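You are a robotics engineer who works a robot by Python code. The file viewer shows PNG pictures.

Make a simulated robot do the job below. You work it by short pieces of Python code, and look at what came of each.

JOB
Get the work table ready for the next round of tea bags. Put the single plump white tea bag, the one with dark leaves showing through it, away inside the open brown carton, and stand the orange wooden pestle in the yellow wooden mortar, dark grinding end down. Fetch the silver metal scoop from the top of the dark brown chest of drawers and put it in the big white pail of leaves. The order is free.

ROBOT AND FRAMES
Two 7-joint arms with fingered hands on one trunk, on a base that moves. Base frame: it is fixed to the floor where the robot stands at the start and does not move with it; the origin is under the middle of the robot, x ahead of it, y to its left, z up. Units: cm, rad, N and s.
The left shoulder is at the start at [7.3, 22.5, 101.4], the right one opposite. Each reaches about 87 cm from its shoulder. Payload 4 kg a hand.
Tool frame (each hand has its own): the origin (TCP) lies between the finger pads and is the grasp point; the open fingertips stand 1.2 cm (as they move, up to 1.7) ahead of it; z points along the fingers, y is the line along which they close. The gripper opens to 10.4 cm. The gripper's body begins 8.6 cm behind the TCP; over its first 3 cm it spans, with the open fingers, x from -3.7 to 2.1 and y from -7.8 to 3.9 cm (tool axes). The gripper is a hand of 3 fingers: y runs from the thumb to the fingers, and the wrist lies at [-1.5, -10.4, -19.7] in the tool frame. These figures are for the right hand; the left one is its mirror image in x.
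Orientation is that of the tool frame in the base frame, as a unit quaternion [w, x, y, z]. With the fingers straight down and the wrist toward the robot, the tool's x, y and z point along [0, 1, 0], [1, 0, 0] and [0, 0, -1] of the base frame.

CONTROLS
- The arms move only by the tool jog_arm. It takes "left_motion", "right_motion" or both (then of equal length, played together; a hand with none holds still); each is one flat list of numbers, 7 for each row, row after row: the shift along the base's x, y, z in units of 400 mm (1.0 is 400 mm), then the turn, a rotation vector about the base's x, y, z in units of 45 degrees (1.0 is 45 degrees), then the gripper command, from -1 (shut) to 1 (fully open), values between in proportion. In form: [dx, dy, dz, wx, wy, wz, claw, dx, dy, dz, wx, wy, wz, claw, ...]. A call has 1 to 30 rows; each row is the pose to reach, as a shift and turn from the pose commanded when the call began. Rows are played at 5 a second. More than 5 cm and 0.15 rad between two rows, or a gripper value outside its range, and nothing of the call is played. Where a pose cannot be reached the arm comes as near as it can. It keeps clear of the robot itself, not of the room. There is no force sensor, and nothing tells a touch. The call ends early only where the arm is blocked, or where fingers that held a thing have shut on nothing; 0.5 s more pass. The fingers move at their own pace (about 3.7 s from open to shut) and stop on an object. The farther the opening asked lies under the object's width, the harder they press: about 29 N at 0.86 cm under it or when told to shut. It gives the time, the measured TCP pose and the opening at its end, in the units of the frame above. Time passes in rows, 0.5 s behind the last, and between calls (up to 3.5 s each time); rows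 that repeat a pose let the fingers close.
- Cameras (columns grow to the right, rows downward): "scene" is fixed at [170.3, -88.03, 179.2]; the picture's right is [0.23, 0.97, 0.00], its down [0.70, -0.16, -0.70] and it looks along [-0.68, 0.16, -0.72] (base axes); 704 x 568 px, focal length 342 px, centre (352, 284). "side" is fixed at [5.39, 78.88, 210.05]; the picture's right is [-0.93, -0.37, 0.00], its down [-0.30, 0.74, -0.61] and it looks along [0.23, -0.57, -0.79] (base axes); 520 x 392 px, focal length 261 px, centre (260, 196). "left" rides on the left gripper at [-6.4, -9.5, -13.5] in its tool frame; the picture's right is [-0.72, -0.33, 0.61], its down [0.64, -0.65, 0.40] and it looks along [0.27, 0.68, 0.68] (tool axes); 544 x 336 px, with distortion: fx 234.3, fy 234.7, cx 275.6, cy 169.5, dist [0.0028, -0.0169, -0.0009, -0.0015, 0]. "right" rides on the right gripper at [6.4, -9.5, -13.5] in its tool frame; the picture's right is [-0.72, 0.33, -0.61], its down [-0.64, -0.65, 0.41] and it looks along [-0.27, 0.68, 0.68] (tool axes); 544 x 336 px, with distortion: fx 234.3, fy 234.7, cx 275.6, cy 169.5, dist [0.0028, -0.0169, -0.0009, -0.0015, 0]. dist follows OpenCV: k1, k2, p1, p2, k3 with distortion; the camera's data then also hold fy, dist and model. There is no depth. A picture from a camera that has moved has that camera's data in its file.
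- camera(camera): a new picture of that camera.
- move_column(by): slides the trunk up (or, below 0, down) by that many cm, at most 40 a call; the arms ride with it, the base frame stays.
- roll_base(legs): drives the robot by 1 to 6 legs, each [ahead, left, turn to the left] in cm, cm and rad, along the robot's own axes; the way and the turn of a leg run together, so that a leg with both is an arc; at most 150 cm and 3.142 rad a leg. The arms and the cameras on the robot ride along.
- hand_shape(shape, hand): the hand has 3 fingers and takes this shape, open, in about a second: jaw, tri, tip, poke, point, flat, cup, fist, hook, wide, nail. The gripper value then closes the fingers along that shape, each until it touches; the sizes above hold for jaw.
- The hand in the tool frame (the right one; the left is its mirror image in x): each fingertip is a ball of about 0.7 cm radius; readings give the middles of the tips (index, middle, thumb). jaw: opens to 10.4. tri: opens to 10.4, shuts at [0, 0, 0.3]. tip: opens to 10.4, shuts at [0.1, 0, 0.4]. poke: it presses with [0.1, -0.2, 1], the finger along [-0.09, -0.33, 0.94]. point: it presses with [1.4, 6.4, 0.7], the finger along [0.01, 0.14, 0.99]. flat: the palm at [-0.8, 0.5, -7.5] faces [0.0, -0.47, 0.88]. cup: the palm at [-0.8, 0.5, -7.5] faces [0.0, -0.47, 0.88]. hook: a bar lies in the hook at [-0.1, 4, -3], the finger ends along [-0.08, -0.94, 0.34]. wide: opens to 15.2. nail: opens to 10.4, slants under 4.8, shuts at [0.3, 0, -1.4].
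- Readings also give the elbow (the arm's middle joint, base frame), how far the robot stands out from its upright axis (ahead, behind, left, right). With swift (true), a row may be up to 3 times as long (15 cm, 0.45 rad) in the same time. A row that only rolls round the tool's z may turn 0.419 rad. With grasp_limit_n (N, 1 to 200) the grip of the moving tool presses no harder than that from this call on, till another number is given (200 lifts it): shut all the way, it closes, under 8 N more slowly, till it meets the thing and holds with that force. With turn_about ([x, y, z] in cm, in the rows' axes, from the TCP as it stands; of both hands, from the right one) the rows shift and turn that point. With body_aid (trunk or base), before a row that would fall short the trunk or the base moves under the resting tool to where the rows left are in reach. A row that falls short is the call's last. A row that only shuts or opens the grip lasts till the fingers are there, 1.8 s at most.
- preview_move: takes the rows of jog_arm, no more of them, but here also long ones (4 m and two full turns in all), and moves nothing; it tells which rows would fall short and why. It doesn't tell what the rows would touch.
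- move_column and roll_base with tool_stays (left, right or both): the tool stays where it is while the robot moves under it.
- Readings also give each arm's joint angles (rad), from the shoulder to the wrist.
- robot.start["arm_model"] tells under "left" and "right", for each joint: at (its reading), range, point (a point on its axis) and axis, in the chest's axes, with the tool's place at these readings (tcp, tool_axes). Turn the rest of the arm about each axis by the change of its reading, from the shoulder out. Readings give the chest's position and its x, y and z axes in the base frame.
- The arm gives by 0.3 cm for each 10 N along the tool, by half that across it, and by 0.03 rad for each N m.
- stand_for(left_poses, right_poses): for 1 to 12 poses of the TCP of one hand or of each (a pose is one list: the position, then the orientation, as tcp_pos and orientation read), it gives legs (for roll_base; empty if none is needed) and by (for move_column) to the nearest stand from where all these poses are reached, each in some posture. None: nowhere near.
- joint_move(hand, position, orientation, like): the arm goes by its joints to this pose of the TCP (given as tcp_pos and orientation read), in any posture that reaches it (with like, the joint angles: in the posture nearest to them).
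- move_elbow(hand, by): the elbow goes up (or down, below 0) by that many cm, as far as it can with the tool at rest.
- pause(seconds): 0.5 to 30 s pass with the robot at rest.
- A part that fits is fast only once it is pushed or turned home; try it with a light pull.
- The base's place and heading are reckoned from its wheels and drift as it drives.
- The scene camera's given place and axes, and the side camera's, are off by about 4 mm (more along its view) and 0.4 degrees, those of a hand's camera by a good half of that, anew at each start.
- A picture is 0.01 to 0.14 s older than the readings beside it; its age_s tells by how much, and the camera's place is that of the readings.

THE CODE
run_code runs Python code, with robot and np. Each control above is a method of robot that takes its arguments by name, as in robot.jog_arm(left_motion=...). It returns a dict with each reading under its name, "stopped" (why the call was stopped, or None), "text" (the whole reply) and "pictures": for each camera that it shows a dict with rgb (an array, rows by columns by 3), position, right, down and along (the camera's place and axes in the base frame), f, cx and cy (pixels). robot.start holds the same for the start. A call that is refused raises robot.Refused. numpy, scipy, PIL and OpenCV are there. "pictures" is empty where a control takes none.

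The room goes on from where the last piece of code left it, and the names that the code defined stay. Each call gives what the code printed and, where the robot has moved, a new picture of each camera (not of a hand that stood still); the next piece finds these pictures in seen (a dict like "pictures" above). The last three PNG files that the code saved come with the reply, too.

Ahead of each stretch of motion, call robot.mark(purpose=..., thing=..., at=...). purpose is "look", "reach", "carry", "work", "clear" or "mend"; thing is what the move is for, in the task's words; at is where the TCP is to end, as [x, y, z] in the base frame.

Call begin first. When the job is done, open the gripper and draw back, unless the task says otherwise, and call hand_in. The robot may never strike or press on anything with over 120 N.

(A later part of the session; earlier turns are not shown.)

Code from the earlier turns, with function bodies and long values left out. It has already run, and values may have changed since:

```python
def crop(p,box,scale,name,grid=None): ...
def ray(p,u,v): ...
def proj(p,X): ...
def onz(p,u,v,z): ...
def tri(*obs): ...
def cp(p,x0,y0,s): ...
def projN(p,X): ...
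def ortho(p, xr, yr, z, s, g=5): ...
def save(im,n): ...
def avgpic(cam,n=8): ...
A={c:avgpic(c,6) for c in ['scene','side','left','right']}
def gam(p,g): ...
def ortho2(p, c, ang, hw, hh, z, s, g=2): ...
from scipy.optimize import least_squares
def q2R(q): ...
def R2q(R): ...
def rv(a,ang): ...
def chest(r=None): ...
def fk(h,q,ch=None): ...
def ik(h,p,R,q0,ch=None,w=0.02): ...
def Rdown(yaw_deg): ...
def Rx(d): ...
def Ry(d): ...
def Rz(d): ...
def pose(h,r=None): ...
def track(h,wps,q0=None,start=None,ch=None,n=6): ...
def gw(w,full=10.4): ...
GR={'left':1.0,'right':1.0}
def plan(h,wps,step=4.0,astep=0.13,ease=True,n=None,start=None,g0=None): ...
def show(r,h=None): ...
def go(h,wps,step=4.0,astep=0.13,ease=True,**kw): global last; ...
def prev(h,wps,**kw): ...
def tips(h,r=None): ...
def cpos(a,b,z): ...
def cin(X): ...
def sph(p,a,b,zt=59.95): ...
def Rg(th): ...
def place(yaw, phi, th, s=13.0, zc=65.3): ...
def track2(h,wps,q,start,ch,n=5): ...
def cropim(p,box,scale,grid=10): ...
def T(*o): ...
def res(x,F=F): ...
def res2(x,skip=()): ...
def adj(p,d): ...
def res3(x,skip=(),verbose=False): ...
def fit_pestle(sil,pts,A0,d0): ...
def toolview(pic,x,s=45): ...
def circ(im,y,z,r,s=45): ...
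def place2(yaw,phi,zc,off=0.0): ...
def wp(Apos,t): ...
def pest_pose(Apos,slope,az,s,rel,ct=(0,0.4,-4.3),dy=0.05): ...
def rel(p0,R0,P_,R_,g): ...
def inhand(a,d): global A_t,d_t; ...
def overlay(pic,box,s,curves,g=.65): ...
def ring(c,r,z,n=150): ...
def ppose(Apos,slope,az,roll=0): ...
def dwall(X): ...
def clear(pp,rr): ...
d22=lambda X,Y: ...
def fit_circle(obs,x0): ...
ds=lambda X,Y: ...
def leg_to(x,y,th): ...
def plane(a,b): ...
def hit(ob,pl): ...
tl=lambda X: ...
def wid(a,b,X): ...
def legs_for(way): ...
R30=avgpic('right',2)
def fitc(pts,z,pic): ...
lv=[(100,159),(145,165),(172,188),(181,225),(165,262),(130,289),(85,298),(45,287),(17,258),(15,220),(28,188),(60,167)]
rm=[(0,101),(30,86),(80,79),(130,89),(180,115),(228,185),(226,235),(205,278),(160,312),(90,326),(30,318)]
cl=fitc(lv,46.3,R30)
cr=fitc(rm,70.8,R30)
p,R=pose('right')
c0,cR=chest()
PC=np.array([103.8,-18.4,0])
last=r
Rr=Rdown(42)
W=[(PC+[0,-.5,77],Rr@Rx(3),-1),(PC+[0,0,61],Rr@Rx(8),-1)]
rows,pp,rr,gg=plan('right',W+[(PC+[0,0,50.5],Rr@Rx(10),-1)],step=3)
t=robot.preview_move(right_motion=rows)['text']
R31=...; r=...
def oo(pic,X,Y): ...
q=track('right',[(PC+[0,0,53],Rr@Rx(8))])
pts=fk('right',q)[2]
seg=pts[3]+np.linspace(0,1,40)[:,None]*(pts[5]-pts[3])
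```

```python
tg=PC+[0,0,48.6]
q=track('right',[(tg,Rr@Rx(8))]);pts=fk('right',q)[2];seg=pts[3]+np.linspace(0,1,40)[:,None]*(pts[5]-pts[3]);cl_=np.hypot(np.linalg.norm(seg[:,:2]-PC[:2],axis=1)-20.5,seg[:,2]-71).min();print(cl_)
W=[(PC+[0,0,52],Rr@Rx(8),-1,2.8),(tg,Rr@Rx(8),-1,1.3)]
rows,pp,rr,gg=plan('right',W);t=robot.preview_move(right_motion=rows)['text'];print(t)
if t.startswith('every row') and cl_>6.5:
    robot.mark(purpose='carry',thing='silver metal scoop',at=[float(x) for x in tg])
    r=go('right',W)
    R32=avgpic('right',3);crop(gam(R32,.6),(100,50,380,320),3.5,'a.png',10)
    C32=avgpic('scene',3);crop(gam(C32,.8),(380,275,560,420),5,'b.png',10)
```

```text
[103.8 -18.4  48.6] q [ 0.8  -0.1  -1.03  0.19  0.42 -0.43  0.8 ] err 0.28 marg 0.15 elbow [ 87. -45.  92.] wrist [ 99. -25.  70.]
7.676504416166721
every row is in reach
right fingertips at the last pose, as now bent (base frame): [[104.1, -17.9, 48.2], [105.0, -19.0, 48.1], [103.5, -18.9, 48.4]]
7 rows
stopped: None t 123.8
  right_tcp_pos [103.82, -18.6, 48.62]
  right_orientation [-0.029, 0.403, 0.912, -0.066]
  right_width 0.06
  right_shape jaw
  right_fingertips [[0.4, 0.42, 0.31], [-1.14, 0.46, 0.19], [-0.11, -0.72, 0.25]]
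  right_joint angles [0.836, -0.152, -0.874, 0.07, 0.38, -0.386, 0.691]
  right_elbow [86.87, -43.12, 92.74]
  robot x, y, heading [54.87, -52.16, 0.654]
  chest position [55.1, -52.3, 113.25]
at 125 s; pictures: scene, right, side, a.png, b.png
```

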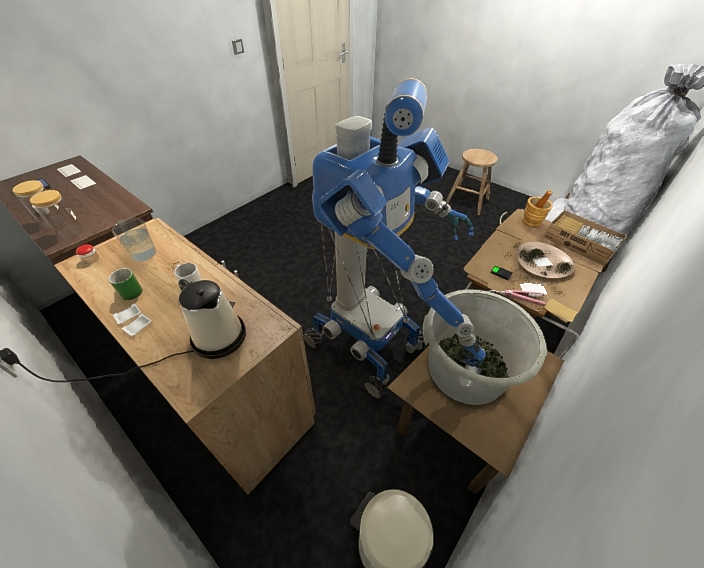

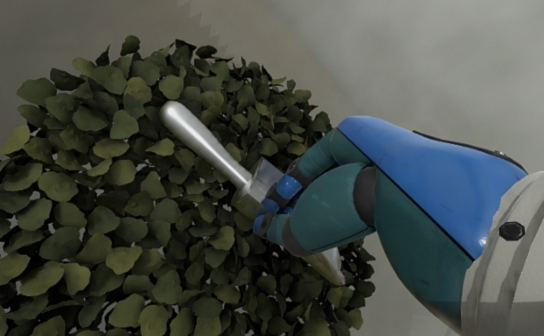

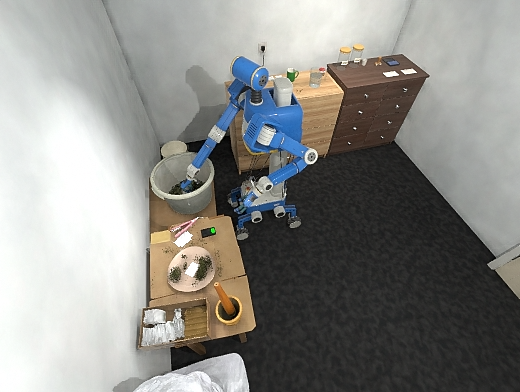

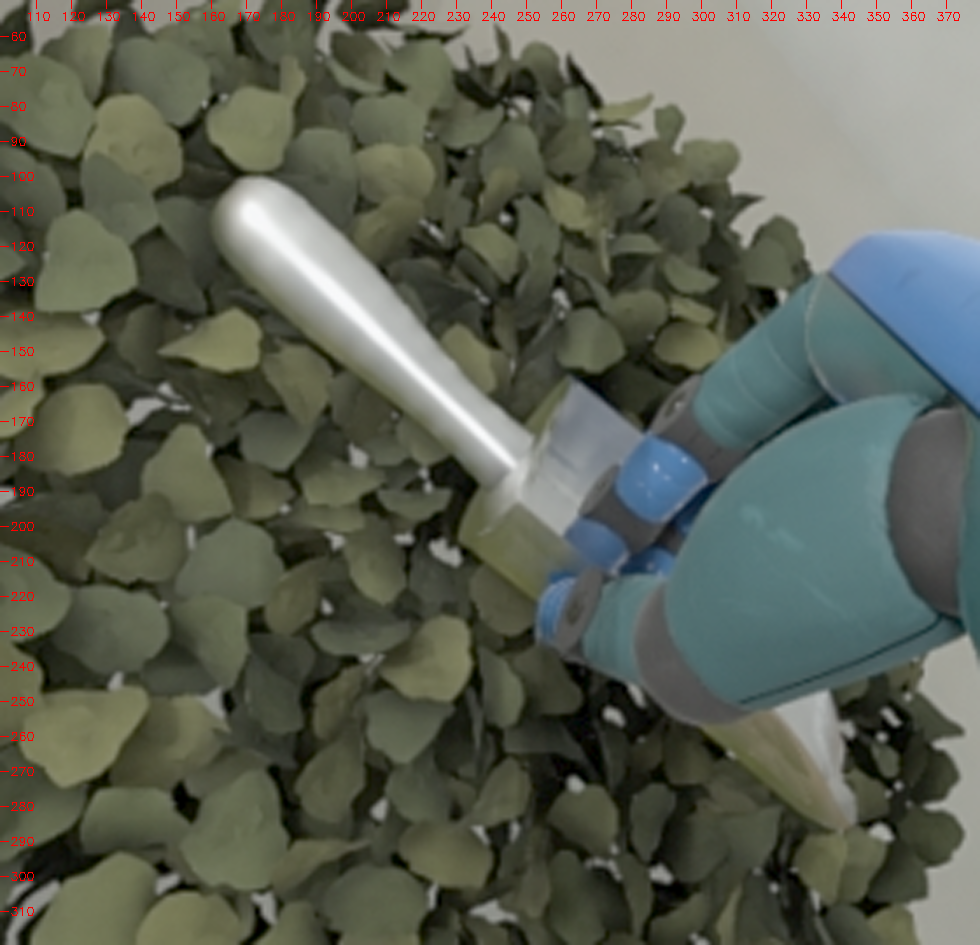

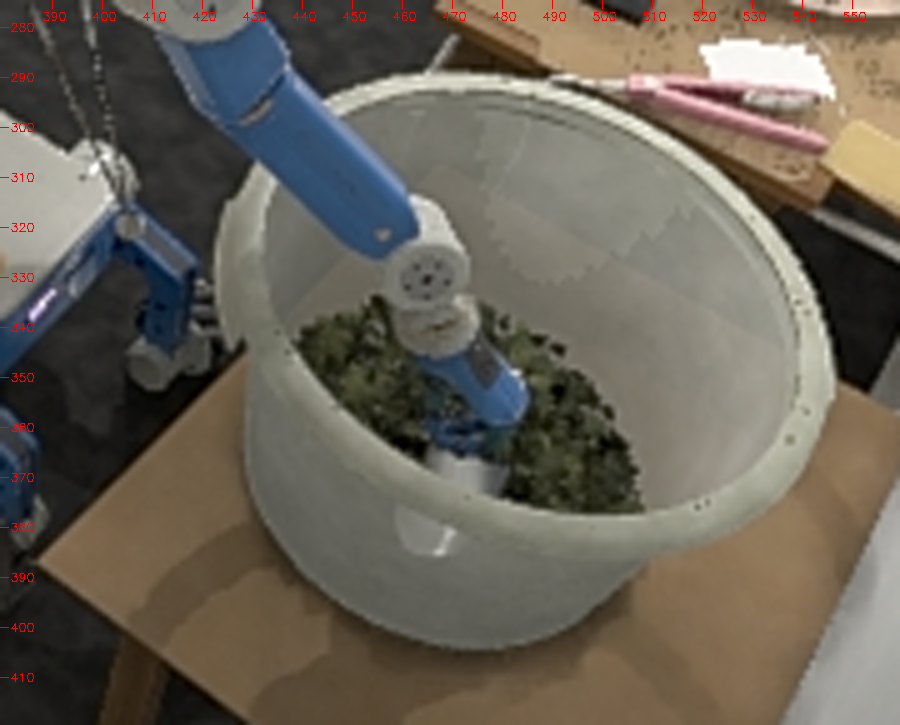

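```python
p,R=pose('right')
pe=np.array([98.0,-27.0,86.0])
robot.mark(purpose='clear',thing='silver metal scoop',at=[float(x) for x in pe])
rows,pp,rr,gg=plan('right',[(p+[0,0,5],R,gw(4.5),2.0),(p+[-1,-1.5,25],Rdown(42)@Rx(4),gw(9),3.8),(pe,Rdown(40),1.0,3.8)],g0=gw(4.0))
rows=[0,0,0,0,0,0,gw(4.0)]+rows
t=robot.preview_move(right_motion=rows)['text'];print(t)
if t.startswith('every row'):
    r=robot.jog_arm(right_motion=rows);last=r;GR['right']=1;show(r,'right')
    R33=avgpic('right',3);C33=avgpic('scene',6);D33=avgpic('side',6);L33=avgpic('left',3)
    save(np.hstack([cropim(gam(q,.8),(410,175,640,415),3.4) for q in (A['scene'],C33)]),'a.png')
    save(np.hstack([cropim(gam(q,.8),(130,145,270,355),4.4) for q in (A['side'],D33)]),'b.png')
    save(np.hstack([cropim(gam(q,.8),(0,140,260,370),3) for q in (A['scene'],C33)]),'c.png')
```

```text
every row is in reach
right fingertips at the last pose, as now bent (base frame): [[98.1, -26.2, 85.6], [99.1, -27.3, 85.7], [97.6, -27.3, 85.7]]
stopped: None t 129.3
  right_tcp_pos [97.96, -26.75, 85.91]
  right_orientation [0.0, 0.424, 0.906, 0.001]
  right_width 10.25
  right_shape jaw
  right_fingertips [[0.6, 5.82, 0.33], [-1.08, 5.94, 0.41], [0.01, -5.91, 0.23]]
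  right_joint angles [0.597, 0.506, -0.702, 2.173, 0.309, -1.789, 0.981]
  right_elbow [98.08, -62.37, 91.15]
  robot x, y, heading [54.87, -52.16, 0.654]
  chest position [55.26, -52.26, 113.3]
at 129 s; pictures: scene, right, side, a.png, b.png, c.png
```

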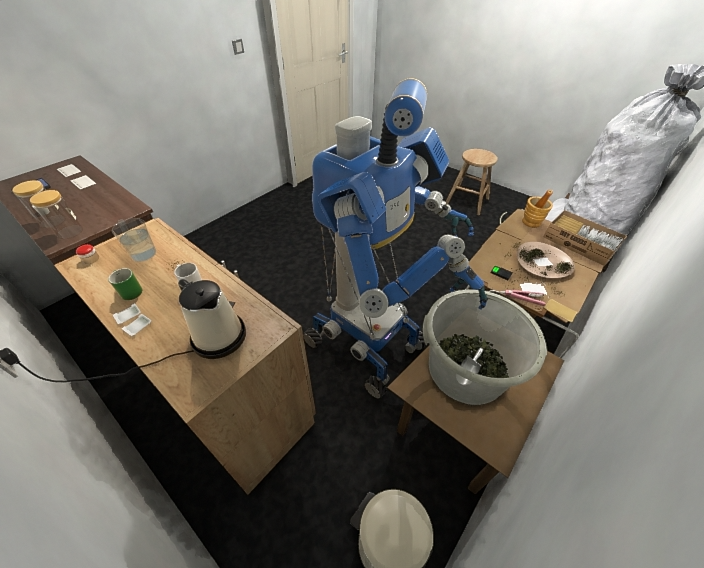

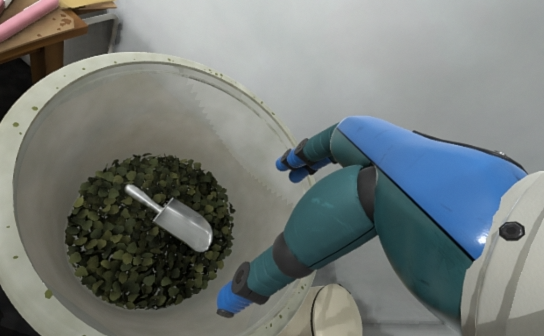

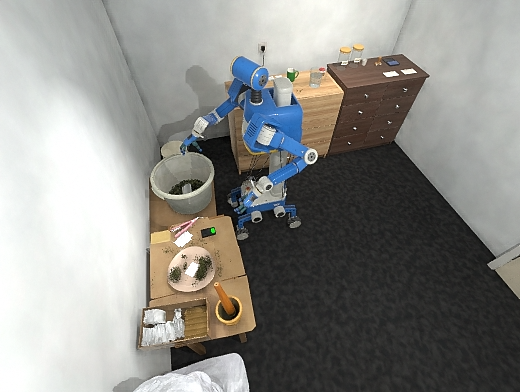

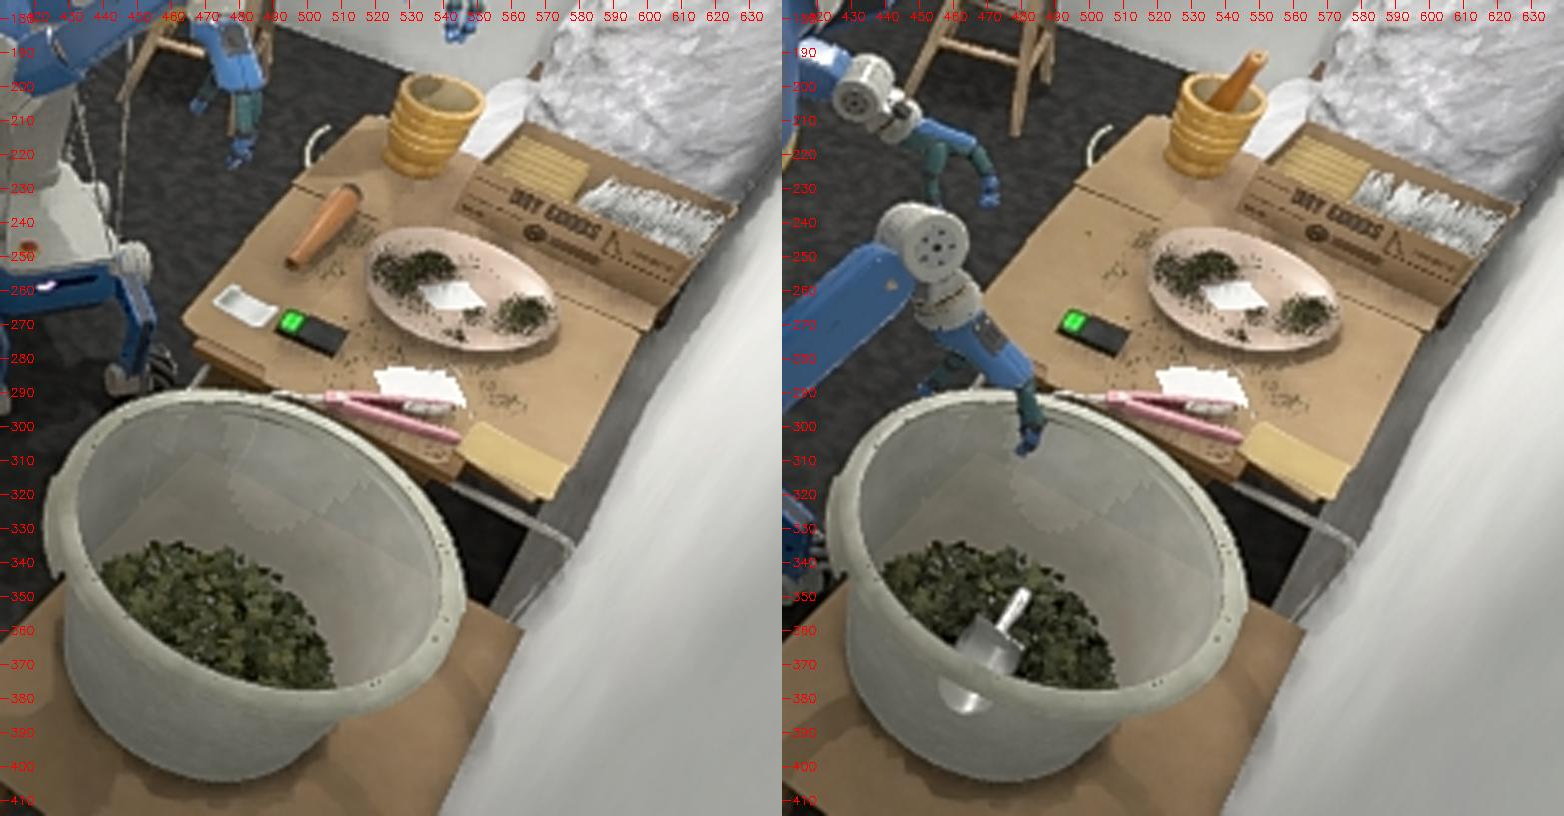

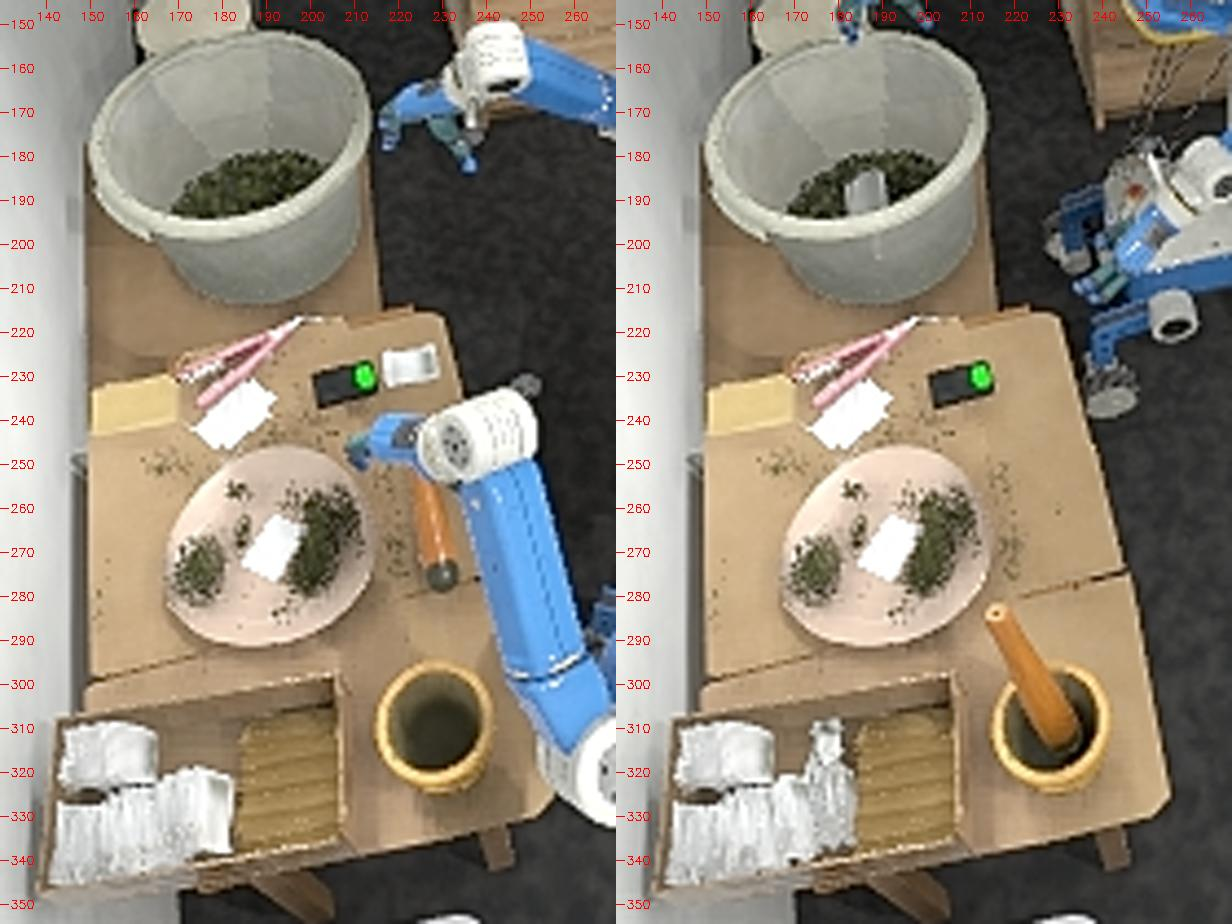

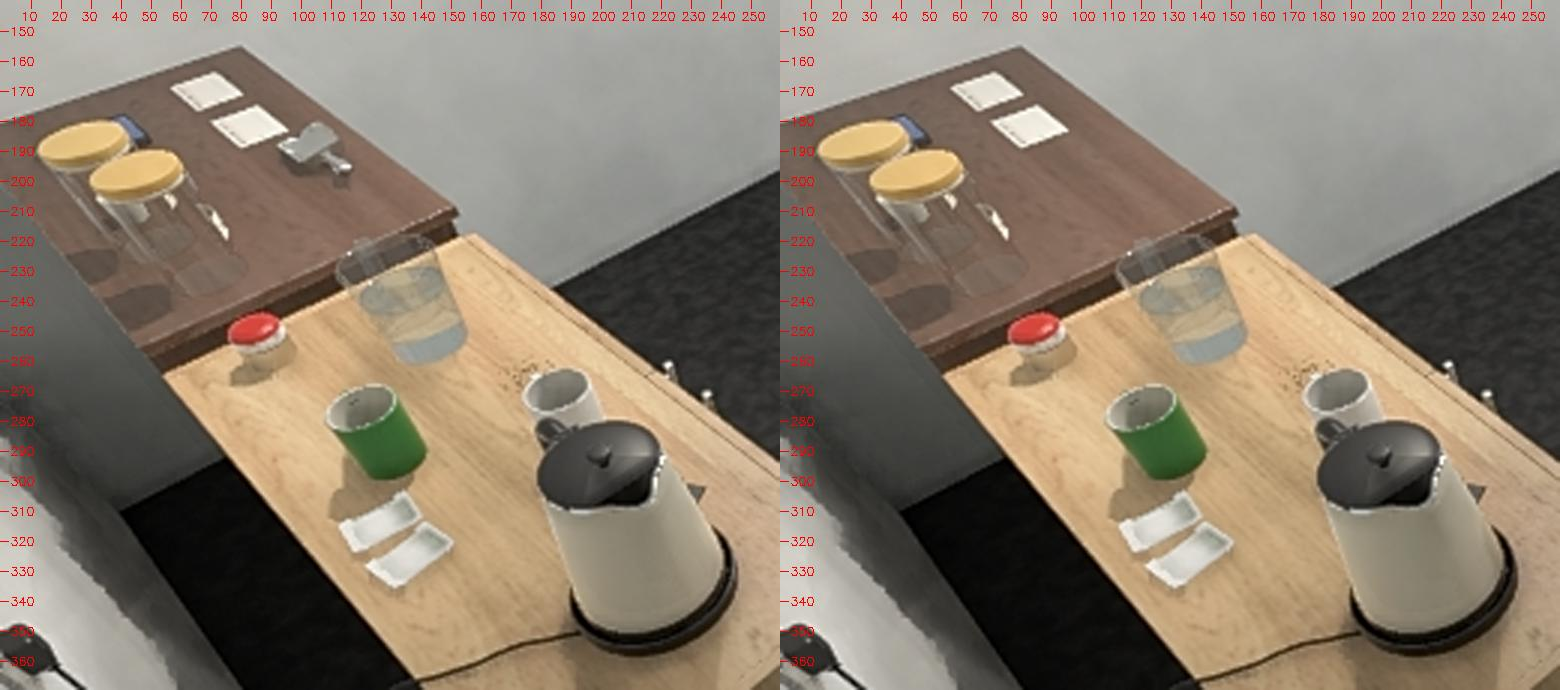

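Request:
hand_in()

```text
Handed in.
```

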